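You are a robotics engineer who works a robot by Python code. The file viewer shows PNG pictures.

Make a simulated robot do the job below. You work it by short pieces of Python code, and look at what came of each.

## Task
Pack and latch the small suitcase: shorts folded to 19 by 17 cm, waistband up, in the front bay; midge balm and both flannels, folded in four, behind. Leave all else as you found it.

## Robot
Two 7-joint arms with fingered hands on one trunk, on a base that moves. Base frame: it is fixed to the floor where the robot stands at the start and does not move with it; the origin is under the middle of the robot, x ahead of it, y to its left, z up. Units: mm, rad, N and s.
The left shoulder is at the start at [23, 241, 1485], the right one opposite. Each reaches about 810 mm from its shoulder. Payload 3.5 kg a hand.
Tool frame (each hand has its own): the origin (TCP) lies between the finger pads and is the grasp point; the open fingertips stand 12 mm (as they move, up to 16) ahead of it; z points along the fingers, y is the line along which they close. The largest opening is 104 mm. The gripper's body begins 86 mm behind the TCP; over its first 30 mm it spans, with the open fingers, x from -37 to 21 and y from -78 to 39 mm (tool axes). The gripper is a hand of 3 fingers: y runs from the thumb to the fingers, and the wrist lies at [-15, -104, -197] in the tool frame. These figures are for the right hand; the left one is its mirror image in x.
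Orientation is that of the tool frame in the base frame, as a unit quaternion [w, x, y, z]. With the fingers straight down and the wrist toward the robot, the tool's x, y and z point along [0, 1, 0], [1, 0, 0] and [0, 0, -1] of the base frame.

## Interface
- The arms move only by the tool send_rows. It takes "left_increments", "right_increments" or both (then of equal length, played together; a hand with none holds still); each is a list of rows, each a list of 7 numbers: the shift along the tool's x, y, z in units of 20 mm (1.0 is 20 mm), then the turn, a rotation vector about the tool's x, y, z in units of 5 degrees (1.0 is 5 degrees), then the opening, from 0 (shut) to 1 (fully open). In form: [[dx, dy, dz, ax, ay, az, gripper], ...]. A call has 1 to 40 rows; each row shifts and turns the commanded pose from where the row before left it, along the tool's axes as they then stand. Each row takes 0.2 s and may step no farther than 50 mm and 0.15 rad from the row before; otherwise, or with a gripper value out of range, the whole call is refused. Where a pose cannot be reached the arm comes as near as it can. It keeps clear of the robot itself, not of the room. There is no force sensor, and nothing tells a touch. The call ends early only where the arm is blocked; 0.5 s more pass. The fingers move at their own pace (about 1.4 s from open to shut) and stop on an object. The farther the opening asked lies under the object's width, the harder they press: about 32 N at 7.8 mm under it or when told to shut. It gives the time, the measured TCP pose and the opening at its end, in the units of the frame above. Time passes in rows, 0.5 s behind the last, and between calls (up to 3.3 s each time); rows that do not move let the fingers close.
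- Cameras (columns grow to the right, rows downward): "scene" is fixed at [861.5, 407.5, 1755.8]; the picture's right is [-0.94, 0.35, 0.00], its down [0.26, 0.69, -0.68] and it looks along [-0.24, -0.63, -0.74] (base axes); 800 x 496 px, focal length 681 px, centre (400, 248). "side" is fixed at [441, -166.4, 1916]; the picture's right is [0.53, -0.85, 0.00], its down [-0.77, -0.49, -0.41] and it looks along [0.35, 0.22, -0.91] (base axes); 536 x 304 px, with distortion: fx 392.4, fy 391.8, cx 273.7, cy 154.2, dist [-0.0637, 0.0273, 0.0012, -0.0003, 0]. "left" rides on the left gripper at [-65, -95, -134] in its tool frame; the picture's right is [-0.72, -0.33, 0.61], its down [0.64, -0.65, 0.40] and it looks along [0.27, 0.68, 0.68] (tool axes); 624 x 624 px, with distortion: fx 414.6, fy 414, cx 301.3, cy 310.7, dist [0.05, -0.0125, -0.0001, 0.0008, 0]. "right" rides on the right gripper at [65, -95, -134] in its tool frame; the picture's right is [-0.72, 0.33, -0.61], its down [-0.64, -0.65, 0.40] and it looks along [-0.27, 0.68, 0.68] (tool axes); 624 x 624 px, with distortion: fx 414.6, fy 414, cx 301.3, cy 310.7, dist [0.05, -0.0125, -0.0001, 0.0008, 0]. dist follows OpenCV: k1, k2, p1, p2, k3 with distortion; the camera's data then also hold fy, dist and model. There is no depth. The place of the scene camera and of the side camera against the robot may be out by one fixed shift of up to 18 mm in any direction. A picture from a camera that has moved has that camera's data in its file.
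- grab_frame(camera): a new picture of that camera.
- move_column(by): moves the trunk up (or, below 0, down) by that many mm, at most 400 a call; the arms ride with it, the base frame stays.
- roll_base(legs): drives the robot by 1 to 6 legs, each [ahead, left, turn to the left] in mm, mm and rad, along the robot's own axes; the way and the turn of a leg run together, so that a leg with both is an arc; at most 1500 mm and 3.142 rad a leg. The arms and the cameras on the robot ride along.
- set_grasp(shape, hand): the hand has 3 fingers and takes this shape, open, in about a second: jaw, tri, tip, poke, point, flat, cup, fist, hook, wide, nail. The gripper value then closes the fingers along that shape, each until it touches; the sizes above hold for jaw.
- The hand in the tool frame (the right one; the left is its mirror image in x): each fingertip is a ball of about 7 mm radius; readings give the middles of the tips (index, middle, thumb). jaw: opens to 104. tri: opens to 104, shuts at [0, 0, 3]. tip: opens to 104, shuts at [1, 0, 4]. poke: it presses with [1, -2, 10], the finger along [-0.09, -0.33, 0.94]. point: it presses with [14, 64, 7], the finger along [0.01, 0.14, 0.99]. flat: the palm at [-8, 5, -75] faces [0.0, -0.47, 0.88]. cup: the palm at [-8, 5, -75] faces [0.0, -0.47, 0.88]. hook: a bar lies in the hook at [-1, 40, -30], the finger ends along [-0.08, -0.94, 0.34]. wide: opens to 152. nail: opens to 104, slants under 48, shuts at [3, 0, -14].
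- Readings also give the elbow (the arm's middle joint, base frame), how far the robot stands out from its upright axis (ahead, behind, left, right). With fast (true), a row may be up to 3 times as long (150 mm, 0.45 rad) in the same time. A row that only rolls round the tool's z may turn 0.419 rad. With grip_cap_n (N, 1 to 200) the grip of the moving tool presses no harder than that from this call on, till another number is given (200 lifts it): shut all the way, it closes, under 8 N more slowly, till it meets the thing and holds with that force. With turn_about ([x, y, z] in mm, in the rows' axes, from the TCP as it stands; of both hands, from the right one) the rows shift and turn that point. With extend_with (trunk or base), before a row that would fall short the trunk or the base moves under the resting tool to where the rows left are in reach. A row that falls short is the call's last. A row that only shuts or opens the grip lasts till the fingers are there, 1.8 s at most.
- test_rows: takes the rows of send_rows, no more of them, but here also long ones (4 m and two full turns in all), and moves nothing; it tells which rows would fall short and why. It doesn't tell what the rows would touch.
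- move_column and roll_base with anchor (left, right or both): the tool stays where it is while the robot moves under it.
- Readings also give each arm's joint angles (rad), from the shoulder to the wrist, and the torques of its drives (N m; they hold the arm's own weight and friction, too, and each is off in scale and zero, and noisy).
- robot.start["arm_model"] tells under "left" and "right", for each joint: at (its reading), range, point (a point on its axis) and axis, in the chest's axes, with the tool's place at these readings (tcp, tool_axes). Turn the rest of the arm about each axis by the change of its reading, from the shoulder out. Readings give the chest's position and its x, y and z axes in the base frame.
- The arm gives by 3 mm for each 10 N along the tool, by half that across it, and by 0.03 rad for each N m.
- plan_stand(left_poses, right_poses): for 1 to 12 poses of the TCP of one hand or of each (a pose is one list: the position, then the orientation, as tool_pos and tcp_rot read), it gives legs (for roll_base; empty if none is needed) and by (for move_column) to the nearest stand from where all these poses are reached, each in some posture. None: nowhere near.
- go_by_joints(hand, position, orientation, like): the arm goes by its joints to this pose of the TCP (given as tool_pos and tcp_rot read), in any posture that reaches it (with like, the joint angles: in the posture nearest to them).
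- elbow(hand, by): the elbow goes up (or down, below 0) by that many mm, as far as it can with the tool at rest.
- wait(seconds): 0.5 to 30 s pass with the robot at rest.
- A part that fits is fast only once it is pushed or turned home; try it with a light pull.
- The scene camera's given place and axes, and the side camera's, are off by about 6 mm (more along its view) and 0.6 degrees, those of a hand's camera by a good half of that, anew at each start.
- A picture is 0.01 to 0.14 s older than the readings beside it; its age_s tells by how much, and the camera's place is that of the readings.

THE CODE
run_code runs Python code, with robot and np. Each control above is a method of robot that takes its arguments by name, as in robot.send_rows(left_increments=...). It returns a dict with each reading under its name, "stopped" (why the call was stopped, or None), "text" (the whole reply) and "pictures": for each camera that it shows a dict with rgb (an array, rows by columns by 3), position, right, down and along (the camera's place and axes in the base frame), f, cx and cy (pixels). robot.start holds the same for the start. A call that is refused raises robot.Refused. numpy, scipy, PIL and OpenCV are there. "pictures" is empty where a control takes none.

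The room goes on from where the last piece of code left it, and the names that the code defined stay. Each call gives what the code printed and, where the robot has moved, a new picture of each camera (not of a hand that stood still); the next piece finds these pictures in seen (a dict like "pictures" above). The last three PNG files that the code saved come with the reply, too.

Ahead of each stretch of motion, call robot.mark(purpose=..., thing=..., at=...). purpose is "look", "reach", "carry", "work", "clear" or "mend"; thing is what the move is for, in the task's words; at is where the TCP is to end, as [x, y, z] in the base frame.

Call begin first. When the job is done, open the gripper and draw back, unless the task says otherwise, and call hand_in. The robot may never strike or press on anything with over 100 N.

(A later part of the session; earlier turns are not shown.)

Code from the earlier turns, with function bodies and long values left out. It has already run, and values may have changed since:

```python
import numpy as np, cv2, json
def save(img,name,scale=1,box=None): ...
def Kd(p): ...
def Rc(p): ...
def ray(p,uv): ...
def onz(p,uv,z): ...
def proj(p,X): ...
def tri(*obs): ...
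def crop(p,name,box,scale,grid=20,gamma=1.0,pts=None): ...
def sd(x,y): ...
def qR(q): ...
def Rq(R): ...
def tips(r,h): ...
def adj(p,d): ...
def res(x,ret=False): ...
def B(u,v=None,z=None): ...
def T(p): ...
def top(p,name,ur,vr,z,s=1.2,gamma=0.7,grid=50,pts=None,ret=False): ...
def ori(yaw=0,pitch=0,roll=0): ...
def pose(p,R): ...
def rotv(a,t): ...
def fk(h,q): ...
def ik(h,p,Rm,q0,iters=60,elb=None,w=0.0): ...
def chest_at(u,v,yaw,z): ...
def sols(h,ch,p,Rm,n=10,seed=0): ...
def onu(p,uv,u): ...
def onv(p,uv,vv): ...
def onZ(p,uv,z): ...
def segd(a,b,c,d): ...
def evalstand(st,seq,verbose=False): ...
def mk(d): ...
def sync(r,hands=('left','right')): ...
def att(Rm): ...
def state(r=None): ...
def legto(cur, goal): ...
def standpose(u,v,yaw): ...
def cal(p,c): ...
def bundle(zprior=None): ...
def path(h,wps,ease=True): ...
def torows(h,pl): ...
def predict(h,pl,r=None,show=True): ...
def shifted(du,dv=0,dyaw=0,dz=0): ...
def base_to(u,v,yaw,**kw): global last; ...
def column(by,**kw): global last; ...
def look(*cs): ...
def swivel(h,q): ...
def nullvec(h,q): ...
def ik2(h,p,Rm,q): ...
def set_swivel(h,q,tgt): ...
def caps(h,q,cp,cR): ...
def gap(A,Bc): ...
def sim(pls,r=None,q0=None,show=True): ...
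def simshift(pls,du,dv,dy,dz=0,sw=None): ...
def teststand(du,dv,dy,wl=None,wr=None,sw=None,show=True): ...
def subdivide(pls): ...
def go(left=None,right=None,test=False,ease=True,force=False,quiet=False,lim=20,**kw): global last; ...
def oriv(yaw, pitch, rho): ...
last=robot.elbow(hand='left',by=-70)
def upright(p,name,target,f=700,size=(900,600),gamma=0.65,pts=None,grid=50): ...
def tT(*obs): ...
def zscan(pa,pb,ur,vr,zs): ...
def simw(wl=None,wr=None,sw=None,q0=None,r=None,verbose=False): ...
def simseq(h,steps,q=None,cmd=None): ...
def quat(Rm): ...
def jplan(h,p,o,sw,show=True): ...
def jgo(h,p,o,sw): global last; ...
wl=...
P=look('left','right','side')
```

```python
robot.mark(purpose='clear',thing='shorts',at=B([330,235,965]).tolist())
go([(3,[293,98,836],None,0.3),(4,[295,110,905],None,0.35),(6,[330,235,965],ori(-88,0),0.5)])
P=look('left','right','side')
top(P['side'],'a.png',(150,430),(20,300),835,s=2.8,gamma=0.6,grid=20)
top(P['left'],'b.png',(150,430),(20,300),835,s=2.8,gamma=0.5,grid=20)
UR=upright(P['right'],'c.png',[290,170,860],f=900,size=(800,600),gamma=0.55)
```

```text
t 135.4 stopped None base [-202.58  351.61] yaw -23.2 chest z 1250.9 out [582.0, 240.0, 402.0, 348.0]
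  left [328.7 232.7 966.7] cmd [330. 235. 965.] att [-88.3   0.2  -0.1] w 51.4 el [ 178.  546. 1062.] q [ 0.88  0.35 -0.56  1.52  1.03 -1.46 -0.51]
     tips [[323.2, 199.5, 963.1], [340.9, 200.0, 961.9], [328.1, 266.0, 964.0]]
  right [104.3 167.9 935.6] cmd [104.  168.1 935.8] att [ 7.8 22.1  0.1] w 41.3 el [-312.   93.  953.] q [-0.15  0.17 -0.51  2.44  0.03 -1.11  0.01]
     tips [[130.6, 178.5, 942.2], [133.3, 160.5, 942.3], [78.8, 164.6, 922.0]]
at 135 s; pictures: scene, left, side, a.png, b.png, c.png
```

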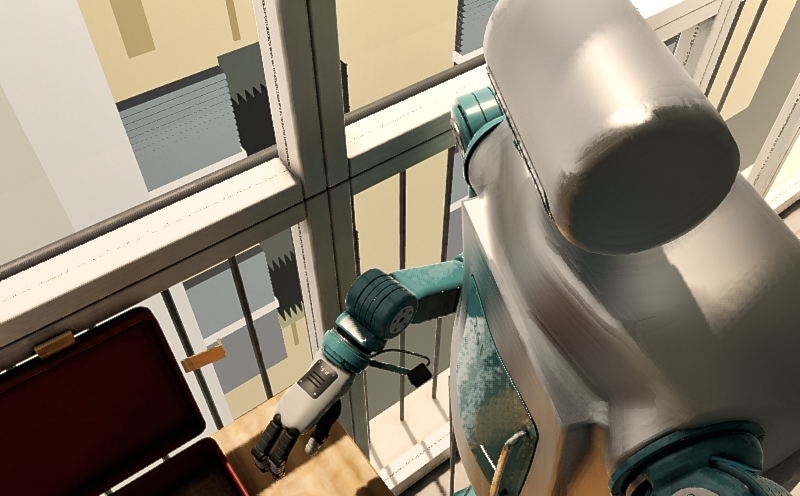

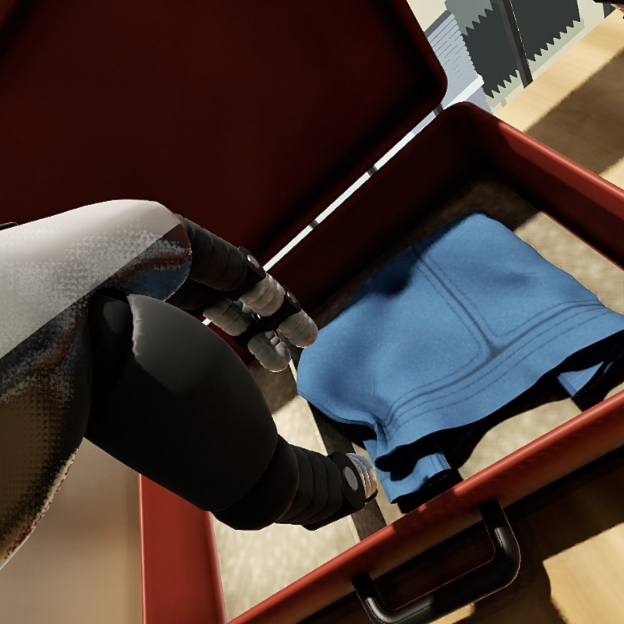

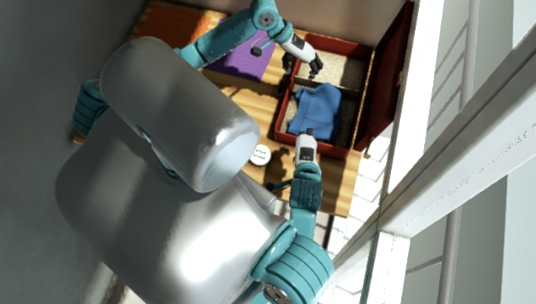

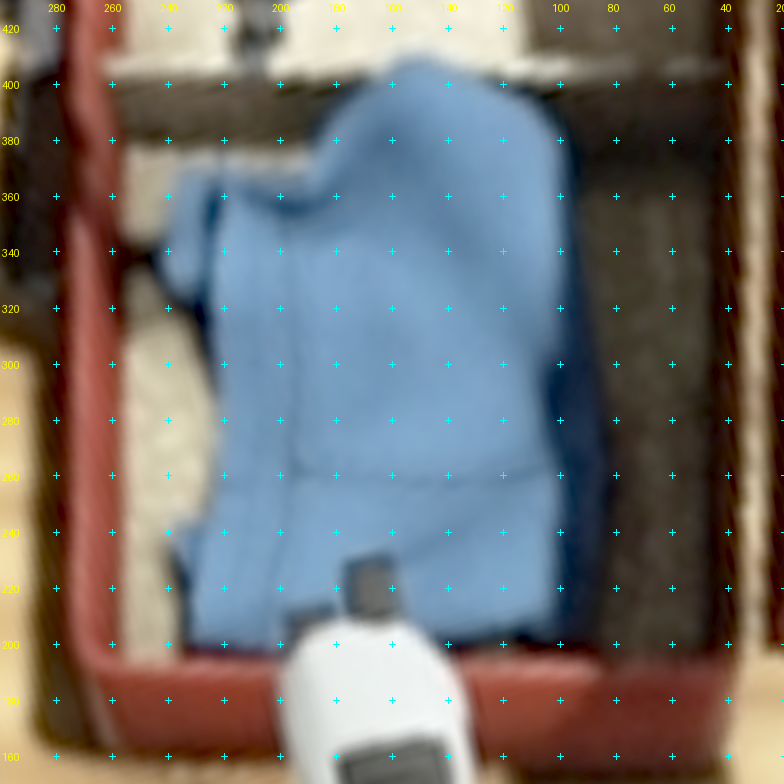

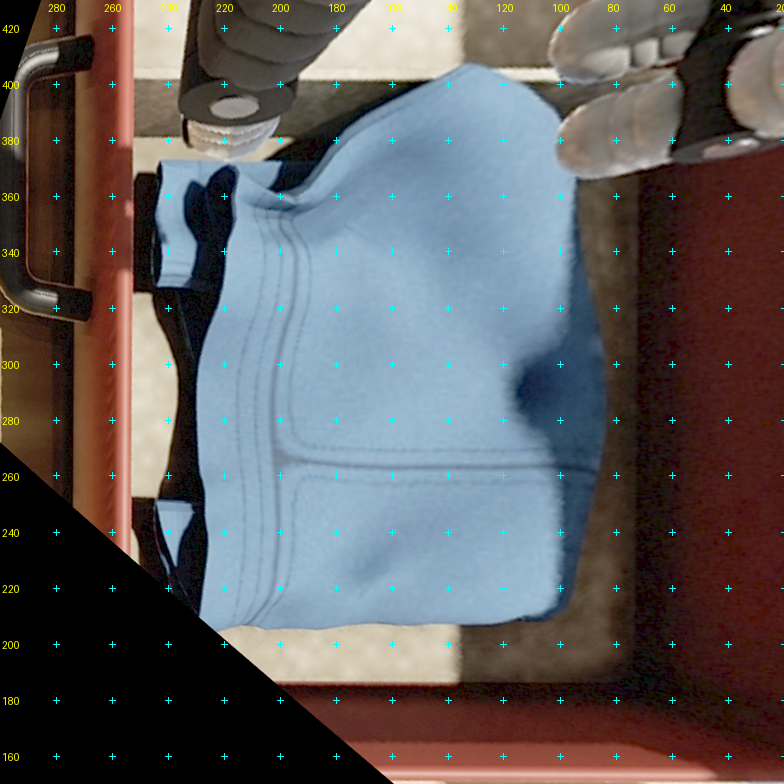

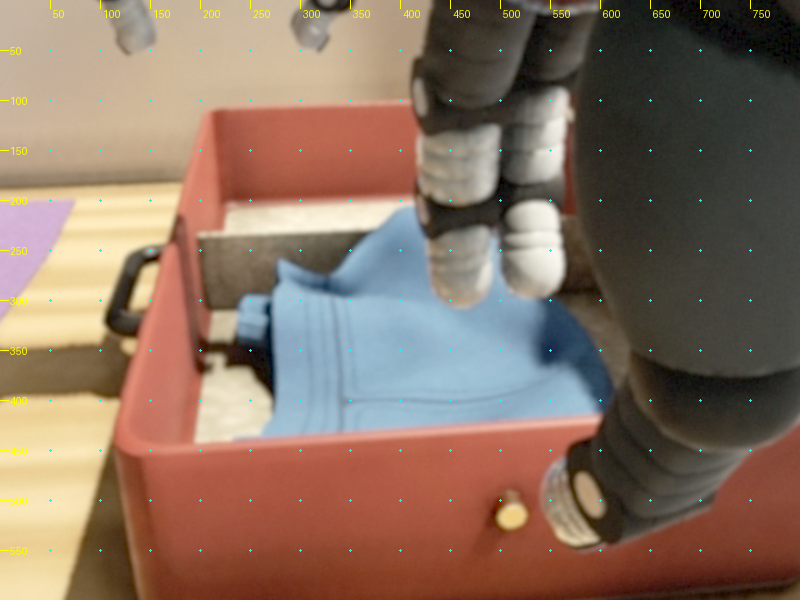

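```python
UL=upright(P['left'],'a.png',[310,160,835],f=1100,size=(1000,800),gamma=0.5)
UR=upright(P['right'],'b.png',[330,190,850],f=1800,size=(900,600),gamma=0.6)
crop(P['side'],'c.png',(275,70,355,150),10,grid=10,gamma=0.6)
print(T(UL['position']),T(UR['position']),T(P['side']['position']))
```

```text
[ 263.54  322.64 1095.6 ] [ -44.07  214.05 1026.12] [-340.08  121.49 1906.62]
at 135 s; pictures: a.png, b.png, c.png
```

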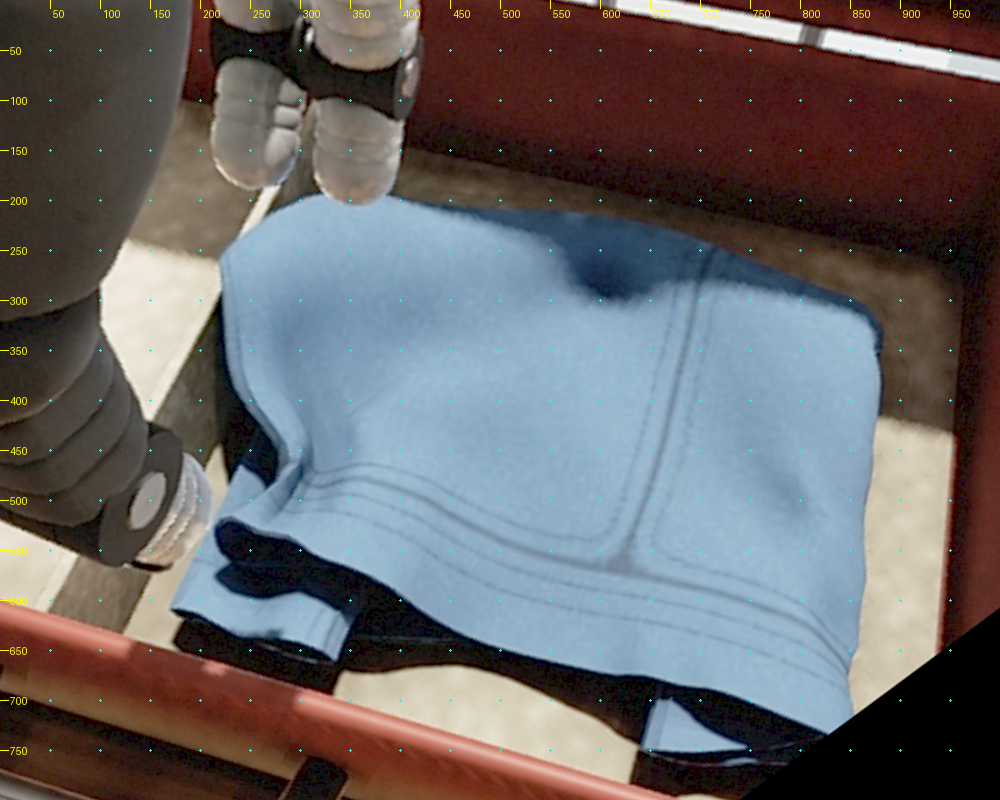

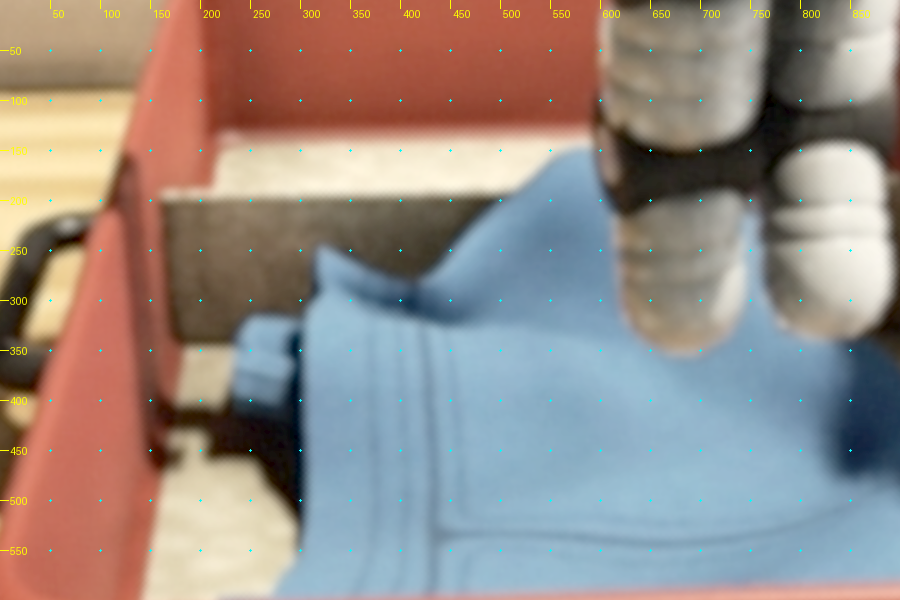

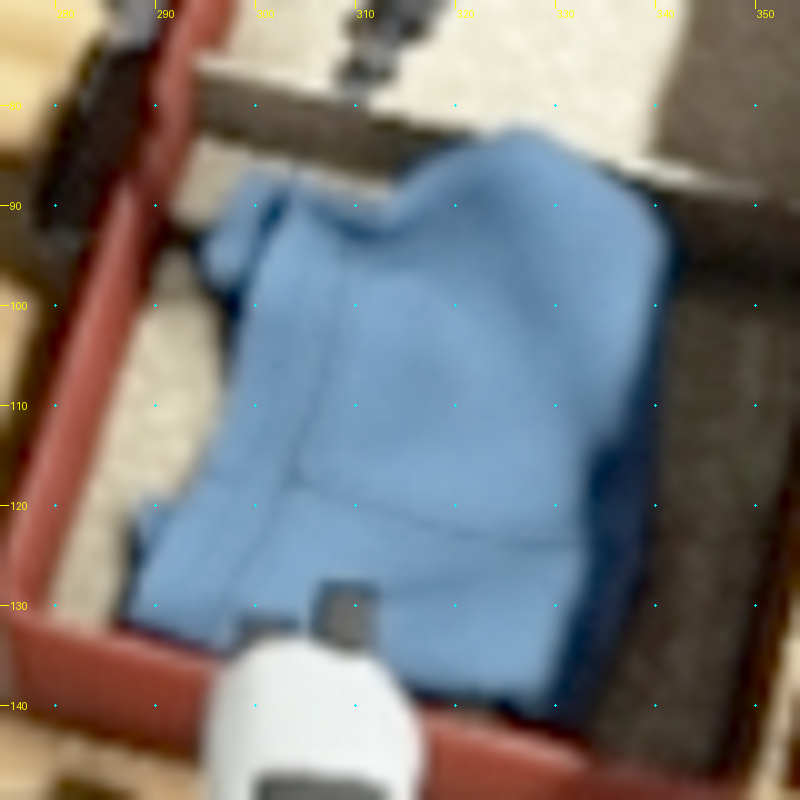

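```python
S=P['side']
print('dome',tT((UL,(220,260)),(S,(327,82.3))),tT((UL,(220,260)),(UR,(590,148))))
print('band corner far',tT((UL,(218,525)),(UR,(320,246))))
print('seam T',tT((UL,(622,568)),(UR,(437,537))),tT((UL,(622,568)),(S,(304,117.5))))
print('hem far',tT((UL,(172,610)),(UR,(238,328))),'hem mid',tT((UL,(335,658)),(UR,(235,400))))
print('divider top',[onZ(UL,p,848).round() for p in [(262,200),(50,590)]],'base',[onZ(UL,p,807).round() for p in [(120,630)]])
print('front wall base',[onZ(UL,p,807).round() for p in [(952,440),(940,650)]])
for z in (815,825,835):
    print(z,'near side',[onZ(UL,p,z).round()[:2].tolist() for p in [(882,340),(875,440),(863,600),(850,710)]],'fold',[onZ(UL,p,z).round()[:2].tolist() for p in [(400,196),(600,212),(860,305)]])
    print(z,'side cam fold',[onZ(S,p,z).round()[:2].tolist() for p in [(343,95),(340.5,118),(333,141)]],'hems',[onZ(S,p,z).round()[:2].tolist() for p in [(294.5,95),(288.5,120),(287,130)]])
```

```text
dome (array([392.9, 152.5, 859.9]), array([0.3, 0.3])) (array([393.4, 150.9, 861.4]), array([2., 2.]))
band corner far (array([365.9, 221.4, 847.9]), array([1.7, 1.7]))
seam T (array([265.8, 196.9, 827. ]), array([0.2, 0.2])) (array([266.5, 195.3, 825. ]), array([1.1, 1.1]))
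hem far (array([376.7, 240.7, 822.3]), array([1.4, 1.4])) hem mid (array([330.6, 240.6, 825.3]), array([0.1, 0.1]))
divider top [array([397., 118., 848.]), array([397., 250., 848.])] base [array([395., 244., 807.])]
front wall base [array([178., 119., 807.]), array([177., 188., 807.])]
815 near side [[204.0, 93.0], [203.0, 131.0], [201.0, 183.0], [201.0, 214.0]] fold [[370.0, 76.0], [302.0, 64.0], [212.0, 81.0]]
815 side cam fold [[390.0, 93.0], [303.0, 83.0], [217.0, 89.0]] hems [[346.0, 245.0], [251.0, 240.0], [215.0, 236.0]]
825 near side [[206.0, 101.0], [205.0, 137.0], [203.0, 188.0], [203.0, 218.0]] fold [[366.0, 85.0], [300.0, 74.0], [214.0, 89.0]]
825 side cam fold [[383.0, 93.0], [297.0, 83.0], [212.0, 89.0]] hems [[340.0, 244.0], [245.0, 239.0], [210.0, 235.0]]
835 near side [[208.0, 109.0], [207.0, 144.0], [205.0, 193.0], [205.0, 222.0]] fold [[362.0, 94.0], [299.0, 83.0], [216.0, 98.0]]
835 side cam fold [[376.0, 93.0], [291.0, 84.0], [207.0, 89.0]] hems [[334.0, 243.0], [240.0, 238.0], [205.0, 234.0]]
at 135 s; pictures: none, as the robot has not moved
```

```python
def curve_match(pa,ptsa,pb,ptsb):
    pb_=np.array(ptsb,float); dense=np.concatenate([np.linspace(pb_[i],pb_[i+1],30) for i in range(len(pb_)-1)])
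    out=[]
    for a in ptsa:
        o,v=ray(pa,a); ss=np.arange(200,420,0.5); X=o+ss[:,None]*v; uv=proj(pb,X)
        d=np.linalg.norm(uv[:,None]-dense[None],axis=2).min(1); i=d.argmin(); out.append((T(X[i]).round().tolist(),round(d[i],1)))
    return out
print('band seam',curve_match(UL,[(305,487),(335,476),(370,473),(410,488),(450,510),(500,540),(560,560)],UR,[(418,285),(424,320),(428,360),(433,430),(437,537)]))
print('waist edge',curve_match(UL,[(218,525),(245,522),(275,535),(320,558),(380,585),(430,620),(500,655),(600,675)],UR,[(320,246),(315,290),(304,320),(302,420),(300,520),(290,570)]))
print('side seam',curve_match(UL,[(220,260),(224,310),(232,370),(262,425),(282,460),(270,490)],UR,[(590,148),(555,158),(520,190),(470,222),(440,262),(415,282),(370,272),(320,246)]))
U2=upright(P['left'],'a.png',[360,175,840],f=2000,size=(1000,900),gamma=0.4,grid=100)
```

```text
band seam [([358.0, 194.0, 819.0], np.float64(0.6)), ([347.0, 195.0, 833.0], np.float64(0.3)), ([336.0, 196.0, 842.0], np.float64(0.6)), ([325.0, 196.0, 839.0], np.float64(0.5)), ([314.0, 195.0, 831.0], np.float64(0.8)), ([300.0, 195.0, 821.0], np.float64(0.7)), ([283.0, 196.0, 819.0], np.float64(1.1))]
waist edge [([368.0, 221.0, 842.0], np.float64(0.4)), ([359.0, 220.0, 847.0], np.float64(0.5)), ([351.0, 221.0, 845.0], np.float64(0.8)), ([339.0, 223.0, 844.0], np.float64(0.2)), ([323.0, 224.0, 839.0], np.float64(0.7)), ([310.0, 225.0, 826.0], np.float64(0.2)), ([291.0, 225.0, 816.0], np.float64(0.6)), ([265.0, 226.0, 824.0], np.float64(0.6))]
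side seam [([392.0, 154.0, 862.0], np.float64(0.6)), ([387.0, 166.0, 856.0], np.float64(0.4)), ([380.0, 180.0, 850.0], np.float64(0.7)), ([368.0, 190.0, 842.0], np.float64(0.8)), ([359.0, 198.0, 842.0], np.float64(0.5)), ([357.0, 210.0, 847.0], np.float64(0.6))]
at 135 s; pictures: a.png
```

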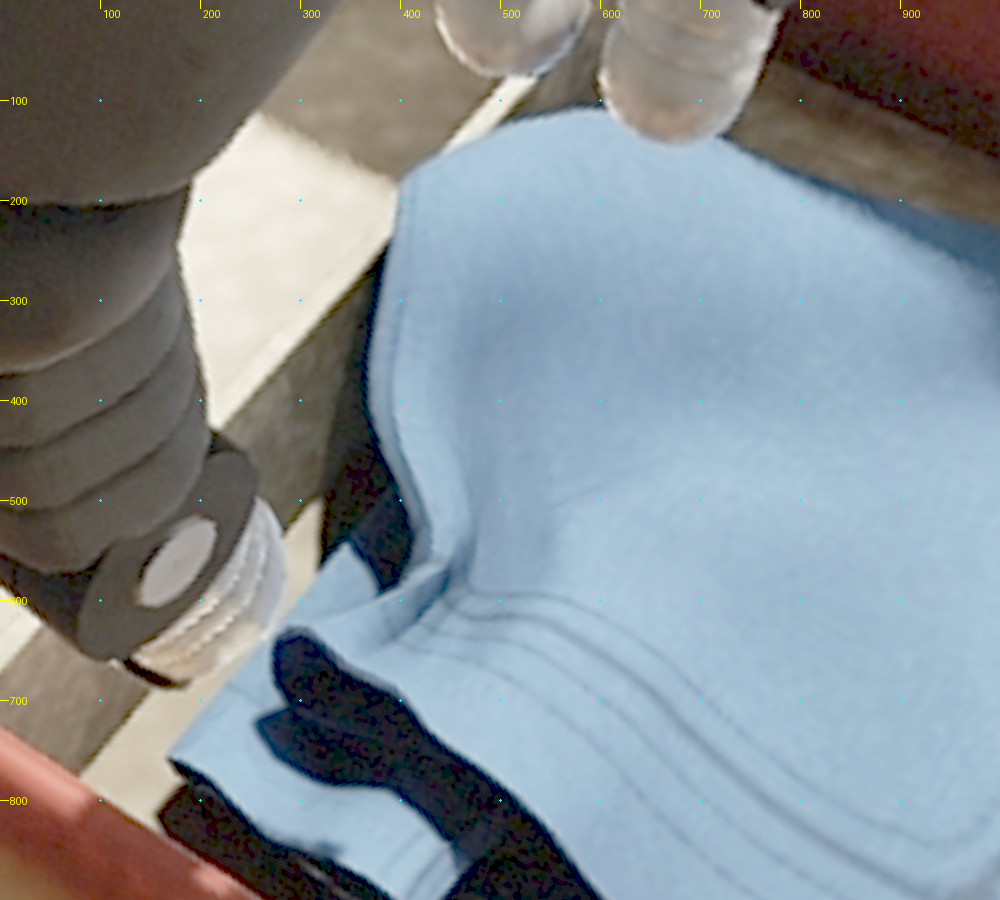

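```python
wl=[(10,[332,188,885],ori(-12,0),0.35),(3,[332,188,837],None,None),(3,None,None,0.0),(4,[302,186,885],ori(-5,0),None),(3,[305,188,862],ori(0,0),None),(4,[348,188,840],ori(10,0),None)]
go(wl,test=True)
```

```text
rows split 27 32
every row is in reach
 sim {'wall': 295.0, 'win': 96.0, 'back': 235.0, 'gap': 41.0, 'mg': 0.37, 'low': 896.0}
    left end el [ 136.  444. 1044.] wr [ 243.  185. 1037.] [ 0.87  0.   -0.96  1.13 -0.03 -1.52  1.41] swivel 41.0
at 135 s; pictures: scene, side
```

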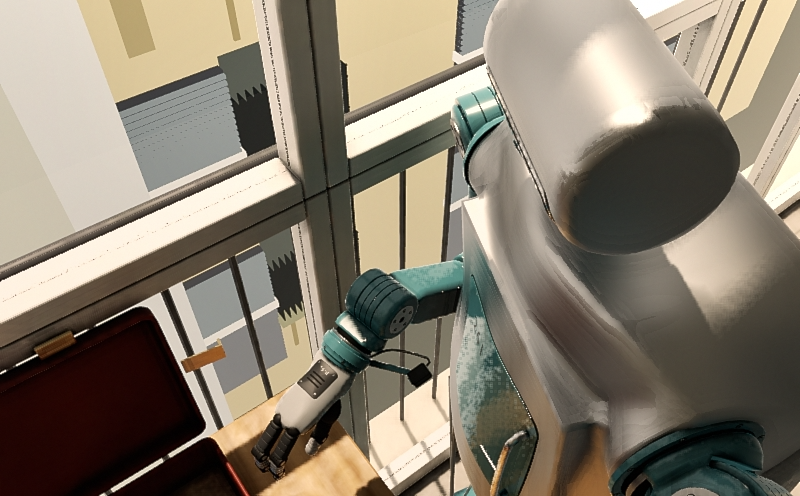

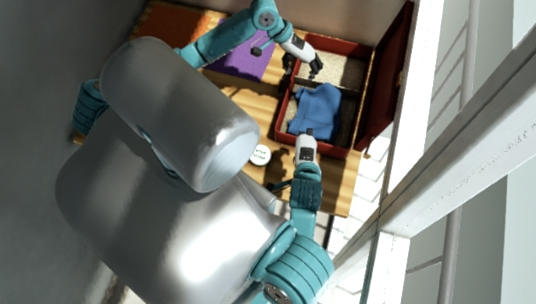

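```python
robot.mark(purpose='reach',thing='shorts',at=B([331,188,836]).tolist())
go([(12,[331,188,890],ori(-12,0),0.36),(4,[331,188,836],None,None)])
P=look('left','right')
UR=upright(P['right'],'a.png',[330,190,850],f=1600,size=(900,600),gamma=0.6)
robot.mark(purpose='work',thing='shorts',at=B([348,188,840]).tolist())
go([(1,None,None,0.0),(3,None,None,None),(4,[303,186,882],ori(-5,0),None)])
P=look('left','right','side')
UR=upright(P['right'],'b.png',[330,190,850],f=1600,size=(900,600),gamma=0.6)
crop(P['side'],'c.png',(275,70,355,150),10,grid=10,gamma=0.6)
```

```text
rows split 16 20
t 139.7 stopped None base [-202.55  351.71] yaw -23.2 chest z 1250.8 out [617.0, 240.0, 307.0, 348.0]
  left [329.6 186.  836.6] cmd [331. 188. 836.] att [-12.2  -0.    0. ] w 37.0 el [ 105.  476. 1008.] q [ 0.67  0.04 -0.75  1.36 -0.09 -1.37  0.93]
     tips [[352.8, 175.2, 832.0], [357.5, 190.8, 832.3], [303.4, 191.5, 832.8]]
  right [104.3 167.9 935.7] cmd [104.  168.1 935.8] att [ 7.8 22.1  0.1] w 41.3 el [-312.   93.  953.] q [-0.15  0.17 -0.51  2.44  0.03 -1.11  0.01]
     tips [[130.6, 178.5, 942.3], [133.3, 160.5, 942.4], [78.8, 164.6, 922.1]]
t 142.1 stopped None base [-202.55  351.71] yaw -23.2 chest z 1251.6 out [574.0, 240.0, 305.0, 348.0]
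  left [302.4 186.1 882.7] cmd [303. 186. 882.] att [-5.3 -0.2  0.1] w 0.0 el [ 102.  461. 1011.] q [ 0.67  0.   -0.76  1.51 -0.16 -1.61  1.02]
     tips [[302.2, 179.2, 879.7], [305.8, 195.4, 879.0], [299.8, 187.4, 879.9]]
  right [104.3 167.9 935.5] cmd [104.  168.1 935.8] att [ 7.8 22.1  0.1] w 41.3 el [-309.   94.  955.] q [-0.15  0.17 -0.51  2.44  0.03 -1.11  0.01]
     tips [[130.6, 178.5, 942.1], [133.3, 160.5, 942.2], [78.8, 164.6, 921.9]]
at 142 s; pictures: scene, left, side, a.png, b.png, c.png
```

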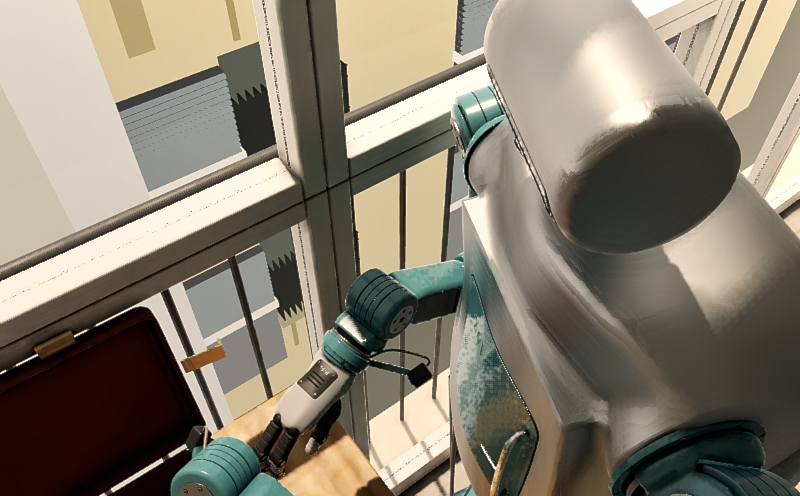

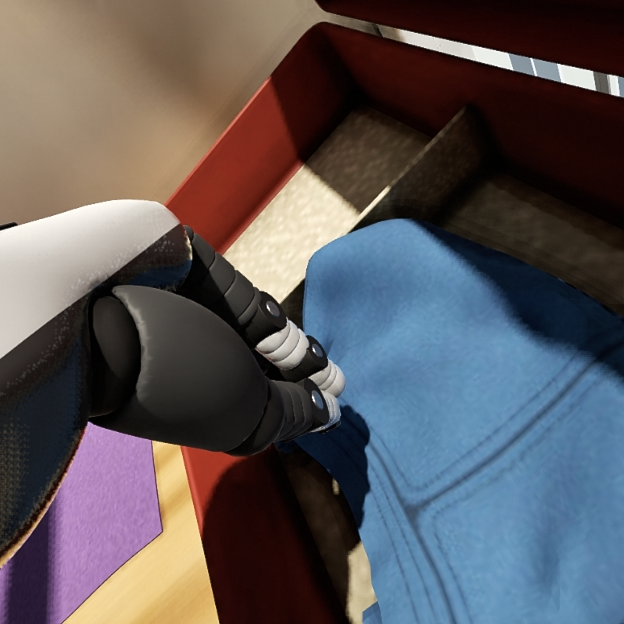

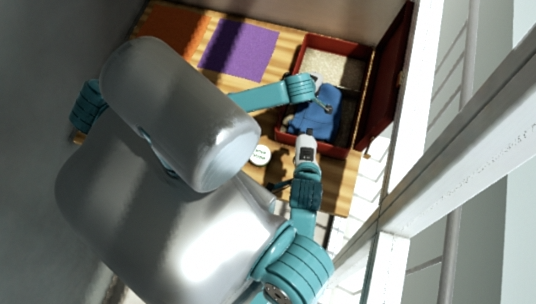

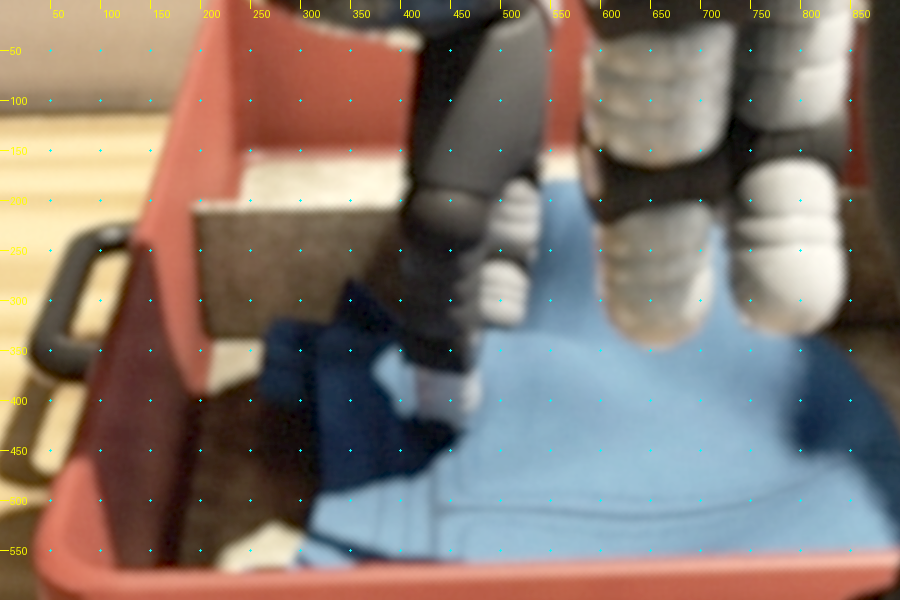

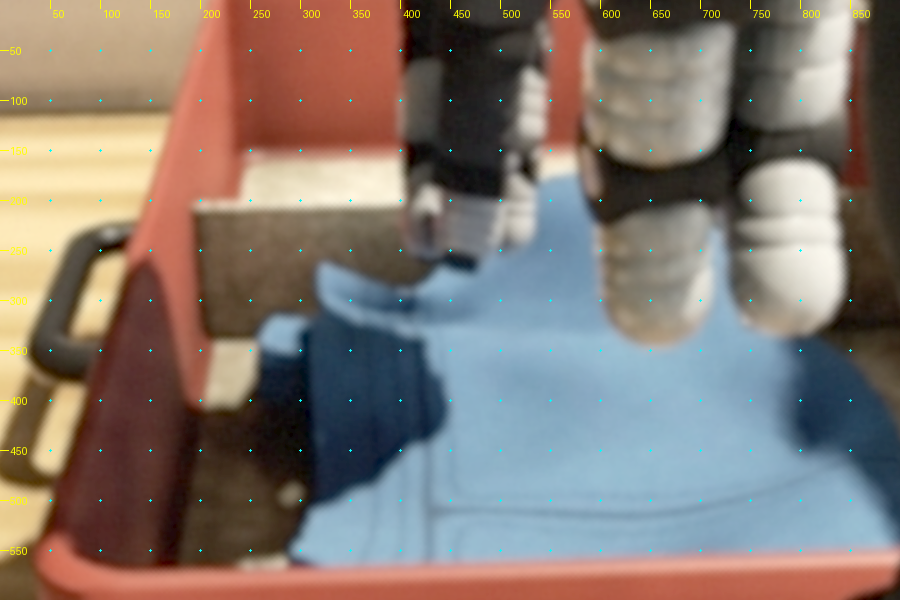

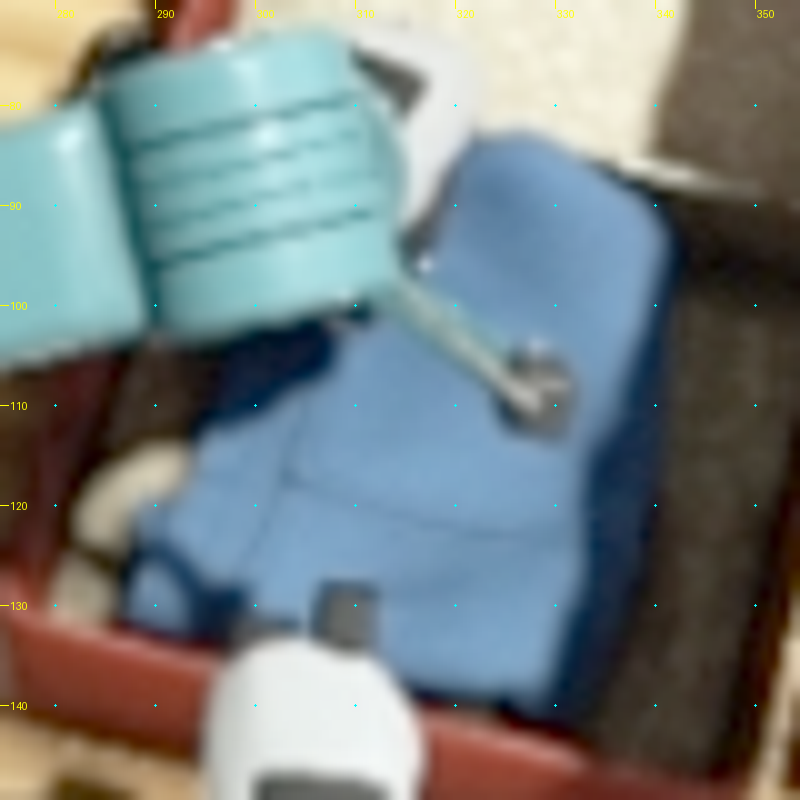

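```python
robot.mark(purpose='work',thing='shorts',at=B([282,157,829]).tolist())
go([(6,[251,157,885],ori(0,9),1.0),(2,None,None,None)])
P=look('left','right','side')
top(P['left'],'a.png',(150,430),(20,300),820,s=2.8,gamma=0.5,grid=20,pts=T(tips(last,'left')))
UR=upright(P['right'],'b.png',[230,170,860],f=1100,size=(900,600),gamma=0.6)
```

```text
every row is in reach
 sim {'wall': 295.0, 'win': 83.0, 'back': 286.0, 'gap': -25.0, 'mg': 0.24, 'low': 941.0}
    left end el [ 117.  450. 1027.] wr [ 117.  172. 1063.] [ 0.8   0.01 -1.17  1.53 -0.16 -1.76  1.46] swivel 45.0
Traceback (most recent call last):
  File "code110", line 2, in <module>
    go([(6,[251,157,885],ori(0,9),1.0),(2,None,None,None)])
    ~~^^^^^^^^^^^^^^^^^^^^^^^^^^^^^^^^^^^^^^^^^^^^^^^^^^^^^
  File "code65", line 27, in go
    if not ((ok and safe) or force): raise RuntimeError('NOT SENT')
                                     ^^^^^^^^^^^^^^^^^^^^^^^^^^^^^^
RuntimeError: NOT SENT
at 142 s; pictures: scene, side
```

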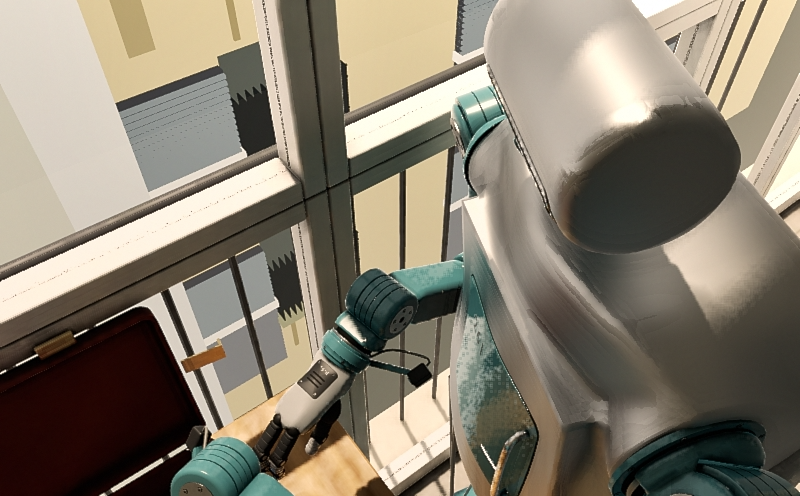

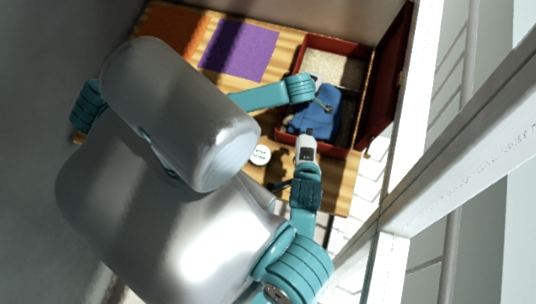

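```python
wl=[(3,[310,200,935],ori(-20,0),0.3),(9,[335,275,965],ori(-85,0),0.8)]
wr=[(5,[110,168,938],None,0.7),(7,[251,157,900],ori(0,9),1.0),(4,[251,157,829],None,None),(3,[282,157,829],None,None),(4,[272,157,915],None,None),(5,[130,168,945],ori(5,20),None)]
go(wl,wr,test=True)
simw(wl,wr,verbose=4);
```

```text
rows split 28 32
every row is in reach
 sim {'wall': 251.0, 'win': -13.0, 'back': 234.0, 'gap': 51.0, 'mg': 0.07, 'low': 886.0}
    left end el [ 179.  588. 1067.] wr [ 341.  380. 1162.] [ 0.85  0.49 -0.58  1.6   1.1  -1.41 -0.46] swivel 42.0
    right end el [-250.   24.  960.] wr [ -34.  139. 1095.] [ 0.14  0.33 -0.72  2.39 -0.05 -1.25  0.38] swivel 23.0
left 3 [313. 207. 941.] el [ 136.  511. 1023.] wr [ 232.  275. 1138.] [ 0.74  0.19 -0.7   1.74  0.21 -1.56  0.6 ] 0.0 33
left 7 [327. 249. 959.] el [ 168.  574. 1052.] wr [ 305.  353. 1156.] [ 0.8   0.43 -0.61  1.7   0.85 -1.38 -0.11] 0.0 41
left 11 [335. 275. 965.] el [ 179.  588. 1067.] wr [ 341.  380. 1162.] [ 0.85  0.49 -0.58  1.6   1.11 -1.41 -0.46] 0.0 43
right 3 [108. 168. 938.] el [-305.   95.  952.] wr [ -59.  129. 1081.] [-0.13  0.17 -0.51  2.43  0.03 -1.12  0.01] 0.0 6
right 7 [168. 164. 929.] el [-227.  106.  948.] wr [  13.  135. 1089.] [ 0.09  0.03 -0.51  2.22 -0.   -1.27  0.04] 0.0 4
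right 11 [251. 157. 900.] el [-135.   82.  972.] wr [ 117.  142. 1079.] [ 0.42 -0.01 -0.59  1.79  0.   -1.28  0.23] 0.0 13
right 15 [251. 157. 829.] el [-152.   76.  966.] wr [ 117.  142. 1008.] [ 0.37  0.03 -0.64  1.62 -0.02 -1.05  0.29] 0.2 16
right 19 [281. 157. 841.] el [-119.   63.  981.] wr [ 147.  142. 1019.] [ 0.5   0.03 -0.71  1.51  0.03 -1.04  0.36] 0.0 22
right 23 [254. 158. 924.] el [-126.   49.  981.] wr [ 112.  140. 1096.] [ 0.5   0.08 -0.68  1.85  0.07 -1.29  0.34] 0.0 22
right 27 [130. 168. 945.] el [-250.   24.  960.] wr [ -34.  139. 1095.] [ 0.14  0.33 -0.72  2.39 -0.05 -1.25  0.38] 0.0 23
 sim {'wall': 251.0, 'win': -13.0, 'back': 234.0, 'gap': 51.0, 'mg': 0.07, 'low': 886.0}
    left end el [ 179.  588. 1067.] wr [ 341.  380. 1162.] [ 0.85  0.49 -0.58  1.6   1.11 -1.41 -0.46] swivel 43.0
    right end el [-250.   24.  960.] wr [ -34.  139. 1095.] [ 0.14  0.33 -0.72  2.39 -0.05 -1.25  0.38] swivel 23.0
at 144 s; pictures: scene, side
```

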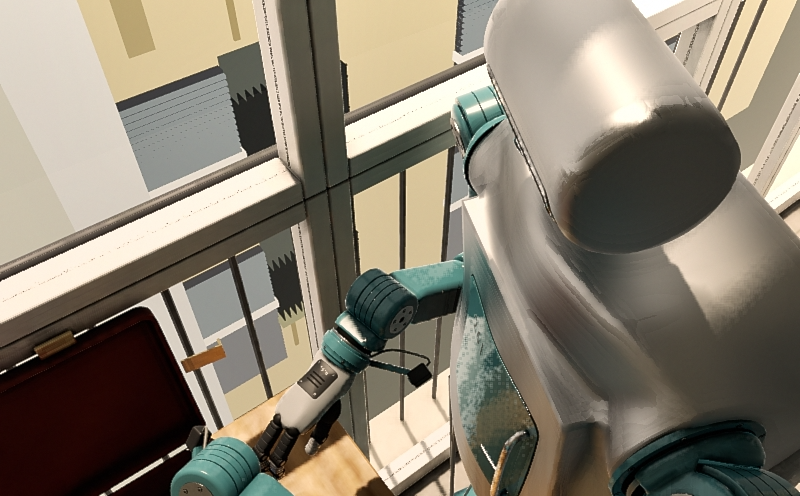

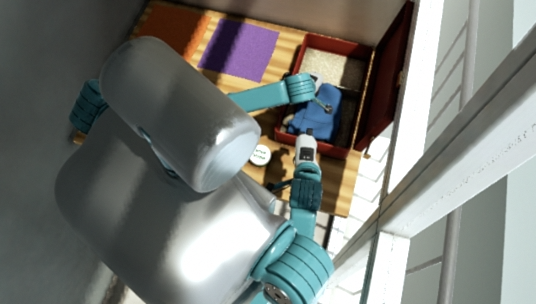

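```python
robot.mark(purpose='reach',thing='shorts',at=B([250,152,829]).tolist())
qpark=list(last['right_joint angles']); ppark=list(last['right_tool_pos']); rpark=list(last['right_tcp_rot'])
wl=[(3,[310,200,935],ori(-20,0),0.3),(9,[335,275,965],ori(-85,0),0.8)]
wr=[(4,[110,168,938],None,0.7),(8,[249,152,903],ori(-10,9),1.0)]
go(wl,wr)
P=look('left','right','side')
UL=upright(P['left'],'a.png',[230,160,860],f=900,size=(900,600),gamma=0.55)
top(P['right'],'b.png',(130,430),(20,300),880,s=2.6,gamma=0.5,grid=20,pts=T(tips(last,'right')))
```

```text
rows split 12 16
t 148.3 stopped stopped in row 16 (right hand): the arm was blocked; the commanded pose is now the measured one base [-202.48  351.59] yaw -23.2 chest z 1251.3 out [580.0, 240.0, 458.0, 329.0]
  left [333.  268.6 964.8] cmd [335. 275. 965.] att [-82.6   0.1  -0.2] w 81.8 el [ 189.  596. 1082.] q [ 0.9   0.54 -0.7   1.62  1.14 -1.33 -0.35]
     tips [[333.0, 219.1, 960.3], [350.3, 220.8, 960.7], [326.4, 317.7, 961.4]]
  right [232.4 158.5 904.4] cmd [249. 152. 903.] att [-8.6  9.4  0.2] w 96.7 el [-134.   35.  979.] q [ 0.51  0.14 -0.83  1.88 -0.06 -1.38  0.64]
     tips [[289.8, 156.3, 910.6], [289.4, 139.0, 910.0], [174.9, 167.3, 892.4]]
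Traceback (most recent call last):
  File "code112", line 5, in <module>
    go(wl,wr)
    ~~^^^^^^^
  File "code65", line 31, in go
    if last['stopped']: sync(last,list(pls)); raise RuntimeError('STOPPED '+str(last['stopped']))
                                              ^^^^^^^^^^^^^^^^^^^^^^^^^^^^^^^^^^^^^^^^^^^^^^^^^^^
RuntimeError: STOPPED stopped in row 16 (right hand): the arm was blocked; the commanded pose is now the measured one
at 148 s; pictures: scene, right, left, side
```

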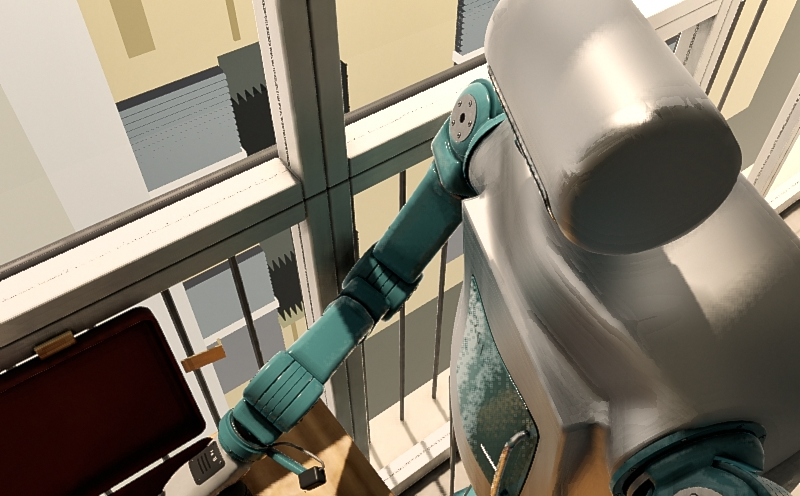

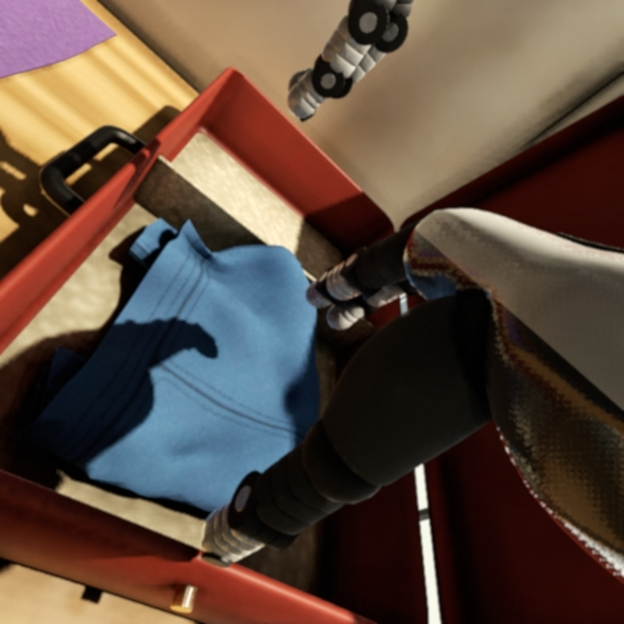

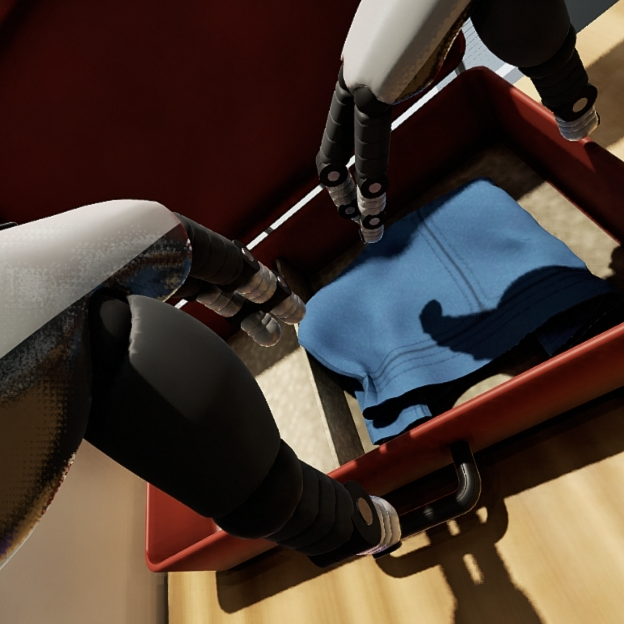

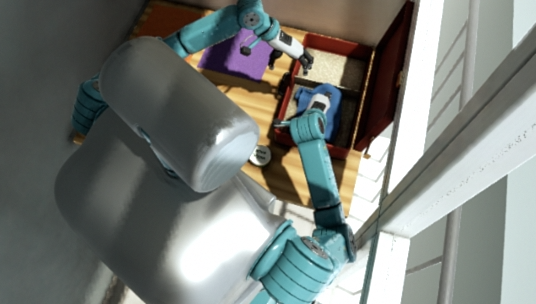

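```python
print(last['text'])
pl=path('right',[(3,[215,165,930],None,None)])
t=robot.test_rows(right_increments=torows('right',pl)); print({k:v for k,v in t.items() if k not in('pictures',)})
```

```text
time: 148.3
left_tool_pos: [1040.0, 155.1, 964.8]
left_tcp_rot: [0.001, 0.978, 0.207, -0.002]
left_width: 81.8
left_shape: jaw
left_fingertips: [[-6.4, 49.1, 4.6], [11.0, 49.6, 4.1], [-0.2, -49.6, 3.3]]
left_joint angles: [0.899, 0.543, -0.696, 1.623, 1.14, -1.326, -0.354]
left_joint torques: [11.99, 2.73, 4.31, 2.77, 0.21, 0.58, 0.15]
left_elbow: [808.9, 428.4, 1081.5]
right_tool_pos: [974.8, 21.0, 904.4]
right_tcp_rot: [0.053, 0.655, 0.752, 0.063]
right_width: 96.7
right_shape: jaw
right_fingertips: [[6.4, 57.3, 3.3], [-10.8, 59.4, 4.2], [0.1, -59.3, 2.3]]
right_joint angles: [0.506, 0.143, -0.829, 1.881, -0.056, -1.382, 0.641]
right_joint torques: [8.9, -1.32, 2.7, 5.3, -0.31, 0.55, 0.08]
right_elbow: [658.9, -201.3, 979.0]
left joints allow a turn about the tool's z of: [1.571, -1.745]
right joints allow a turn about the tool's z of: [0.698, -3.665]
trunk travel left (down, up): [-345.0, 409.0]
robot x, y, heading: [503.0, 82.6, -0.117]
stands out: [580.0, 240.0, 458.0, 329.0]
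chest position: [533.6, 79.9, 1251.3]
chest axes: [[0.9884, -0.1192, -0.0937], [0.1197, 0.9928, -0.0005], [0.0931, -0.0107, 0.9956]]
stopped in row 16 (right hand): the arm was blocked; the commanded pose is now the measured one
{'stopped': None, 'text': 'every row is in reach\nright fingertips at the last pose, as now bent (base frame): [[1012.0, 35.0, 935.0], [1015.0, 18.0, 934.0], [898.0, 13.0, 917.0]]', 'every row is in reach': '', 'right fingertips at the last pose, as now bent (base frame)': [[1012.0, 35.0, 935.0], [1015.0, 18.0, 934.0], [898.0, 13.0, 917.0]]}
at 150 s; pictures: scene, side
```

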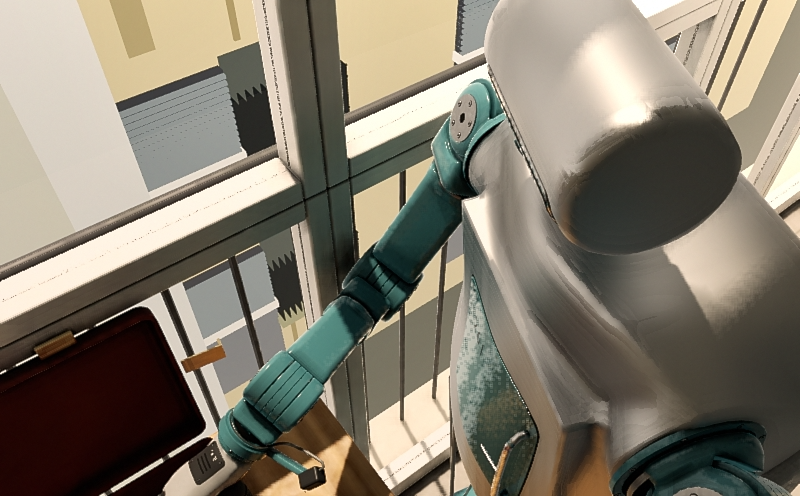

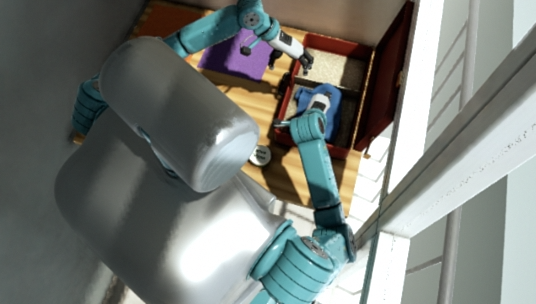

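```python
def ik2(h,p,Rm,q):
    q,e,ea=ik(h,p,Rm,q)
    fl=np.interp(q[0],[0.35,0.5,0.67,1.0],[0.24,0.16,0.03,-0.3])
    if q[1]<fl and e<2:
        n=nullvec(h,q)
        if abs(n[1])>0.08:
            s=np.clip((fl-q[1])/n[1],-.1,.1); q2,e2,ea2=ik(h,p,Rm,q+s*n)
            if e2<2: q,e,ea=q2,e2,ea2
    return q,e,ea
b=(27,128,26)
q=simseq('left',[[(8,[350,325,960],ori(-30,5),0.4)],('base',)+b,[(2,None,None,None)],[(10,[385,587,815],ori(0,0),None)],[(8,[190,587,830],None,None)],[(10,[395,587,820],None,None)],[(10,[385,842,815],ori(15,0),None)],[(8,[190,740,830],ori(15,0),None)]])
q=simseq('right',[('base',)+b,[(2,None,None,None)],[(10,[385,380,815],ori(0,0),None)],[(8,[190,380,830],None,None)],[(10,[395,380,820],None,None)],[(8,[450,250,1000],ori(-10,15),None),(8,[530,110,820],ori(-10,15),None)],[(4,[480,150,950],None,None),(12,[385,640,815],ori(20,10),None)]])
```

```text
[350. 325. 960.] el [ 147.  637. 1044.] wr [ 253.  399. 1147.] [ 0.66  0.61 -0.61  1.99  0.43 -1.43  0.64] sw 47 0 {'wall': 201.0, 'win': 251.0, 'back': 237.0, 'mg': 0.52, 'low': 983.0}
('base', 27, 128, 26) [333. 698. 960.] el [  13.  889. 1044.] wr [ 213.  722. 1147.] [ 0.66  0.61 -0.61  1.99  0.43 -1.43  0.64] sw 47 0 None
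 [333. 698. 960.] el [  13.  889. 1044.] wr [ 213.  722. 1147.] [ 0.66  0.61 -0.61  1.99  0.43 -1.43  0.64] sw 47 0 {'wall': -50.0, 'win': 633.0, 'back': 252.0, 'mg': 0.52, 'low': 983.0}
 [385. 587. 815.] el [  52.  765. 1016.] wr [ 280.  602. 1012.] [ 0.71  0.18 -0.83  1.32  0.13 -1.15  0.75] sw 39 0 {'wall': -47.0, 'win': 513.0, 'back': 200.0, 'mg': 0.53, 'low': 874.0}
 [190. 587. 830.] el [-70. 829. 973.] wr [  86.  602. 1027.] [ 0.29  0.42 -0.93  2.11 -0.11 -1.49  0.95] sw 35 0 {'wall': 10.0, 'win': 513.0, 'back': 208.0, 'mg': 0.4, 'low': 875.0}
 [395. 587. 820.] el [  60.  761. 1021.] wr [ 290.  602. 1017.] [ 0.74  0.16 -0.82  1.28  0.15 -1.14  0.73] sw 39 0 {'wall': 12.0, 'win': 513.0, 'back': 190.0, 'mg': 0.42, 'low': 879.0}
 [385. 842. 815.] el [   8.  887. 1039.] wr [ 280.  830. 1012.] [ 0.62  0.6  -0.59  1.34  0.38 -1.01  0.65] sw 51 0 {'wall': -48.0, 'win': 519.0, 'back': 190.0, 'mg': 0.58, 'low': 874.0}
 [190. 740. 830.] el [-121.  917. 1016.] wr [  85.  728. 1027.] [ 0.09  0.75 -0.61  2.21  0.03 -1.38  1.08] sw 52 0 {'wall': -78.0, 'win': 640.0, 'back': 209.0, 'mg': 0.31, 'low': 875.0}
('base', 27, 128, 26) [300. 497. 904.] el [ 26. 227. 981.] wr [ 174.  442. 1081.] [ 0.51  0.14 -0.83  1.88 -0.06 -1.38  0.64] sw 28 0 None
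 [300. 497. 904.] el [ 29. 224. 983.] wr [ 175.  441. 1082.] [ 0.52  0.15 -0.84  1.88 -0.05 -1.38  0.65] sw 29 0 {'wall': 349.0, 'win': 187.0, 'back': 286.0, 'mg': 0.55, 'low': 922.0}
 [385. 380. 815.] el [ 51. 206. 998.] wr [ 281.  365. 1012.] [ 0.59  0.2  -0.66  1.43  0.05 -1.2   0.7 ] sw 31 0 {'wall': 351.0, 'win': 169.0, 'back': 200.0, 'mg': 0.56, 'low': 874.0}
 [190. 380. 830.] el [-81. 150. 963.] wr [  86.  365. 1027.] [ 0.12  0.38 -0.76  2.17 -0.2  -1.5   0.88] sw 27 0 {'wall': 422.0, 'win': 113.0, 'back': 208.0, 'mg': 0.34, 'low': 875.0}
 [395. 380. 820.] el [  58.  209. 1003.] wr [ 290.  365. 1017.] [ 0.62  0.19 -0.65  1.39  0.07 -1.2   0.68] sw 31 0 {'wall': 422.0, 'win': 114.0, 'back': 190.0, 'mg': 0.36, 'low': 879.0}
 [530. 110. 820.] el [ 114.  150. 1073.] wr [378. 122. 984.] [ 0.9   0.39 -0.47  0.59  0.37 -0.44  0.3 ] sw 38 0 {'wall': 425.0, 'win': 82.0, 'back': 57.0, 'mg': 0.55, 'low': 875.0}
 [385. 640. 815.] el [  97.  367. 1071.] wr [261. 579. 991.] [ 0.94 -0.3  -1.2   0.68  0.02 -0.77  0.98] sw 48 0 {'wall': 212.0, 'win': 56.0, 'back': 63.0, 'mg': 0.1, 'low': 872.0}
at 150 s; pictures: none, as the robot has not moved
```

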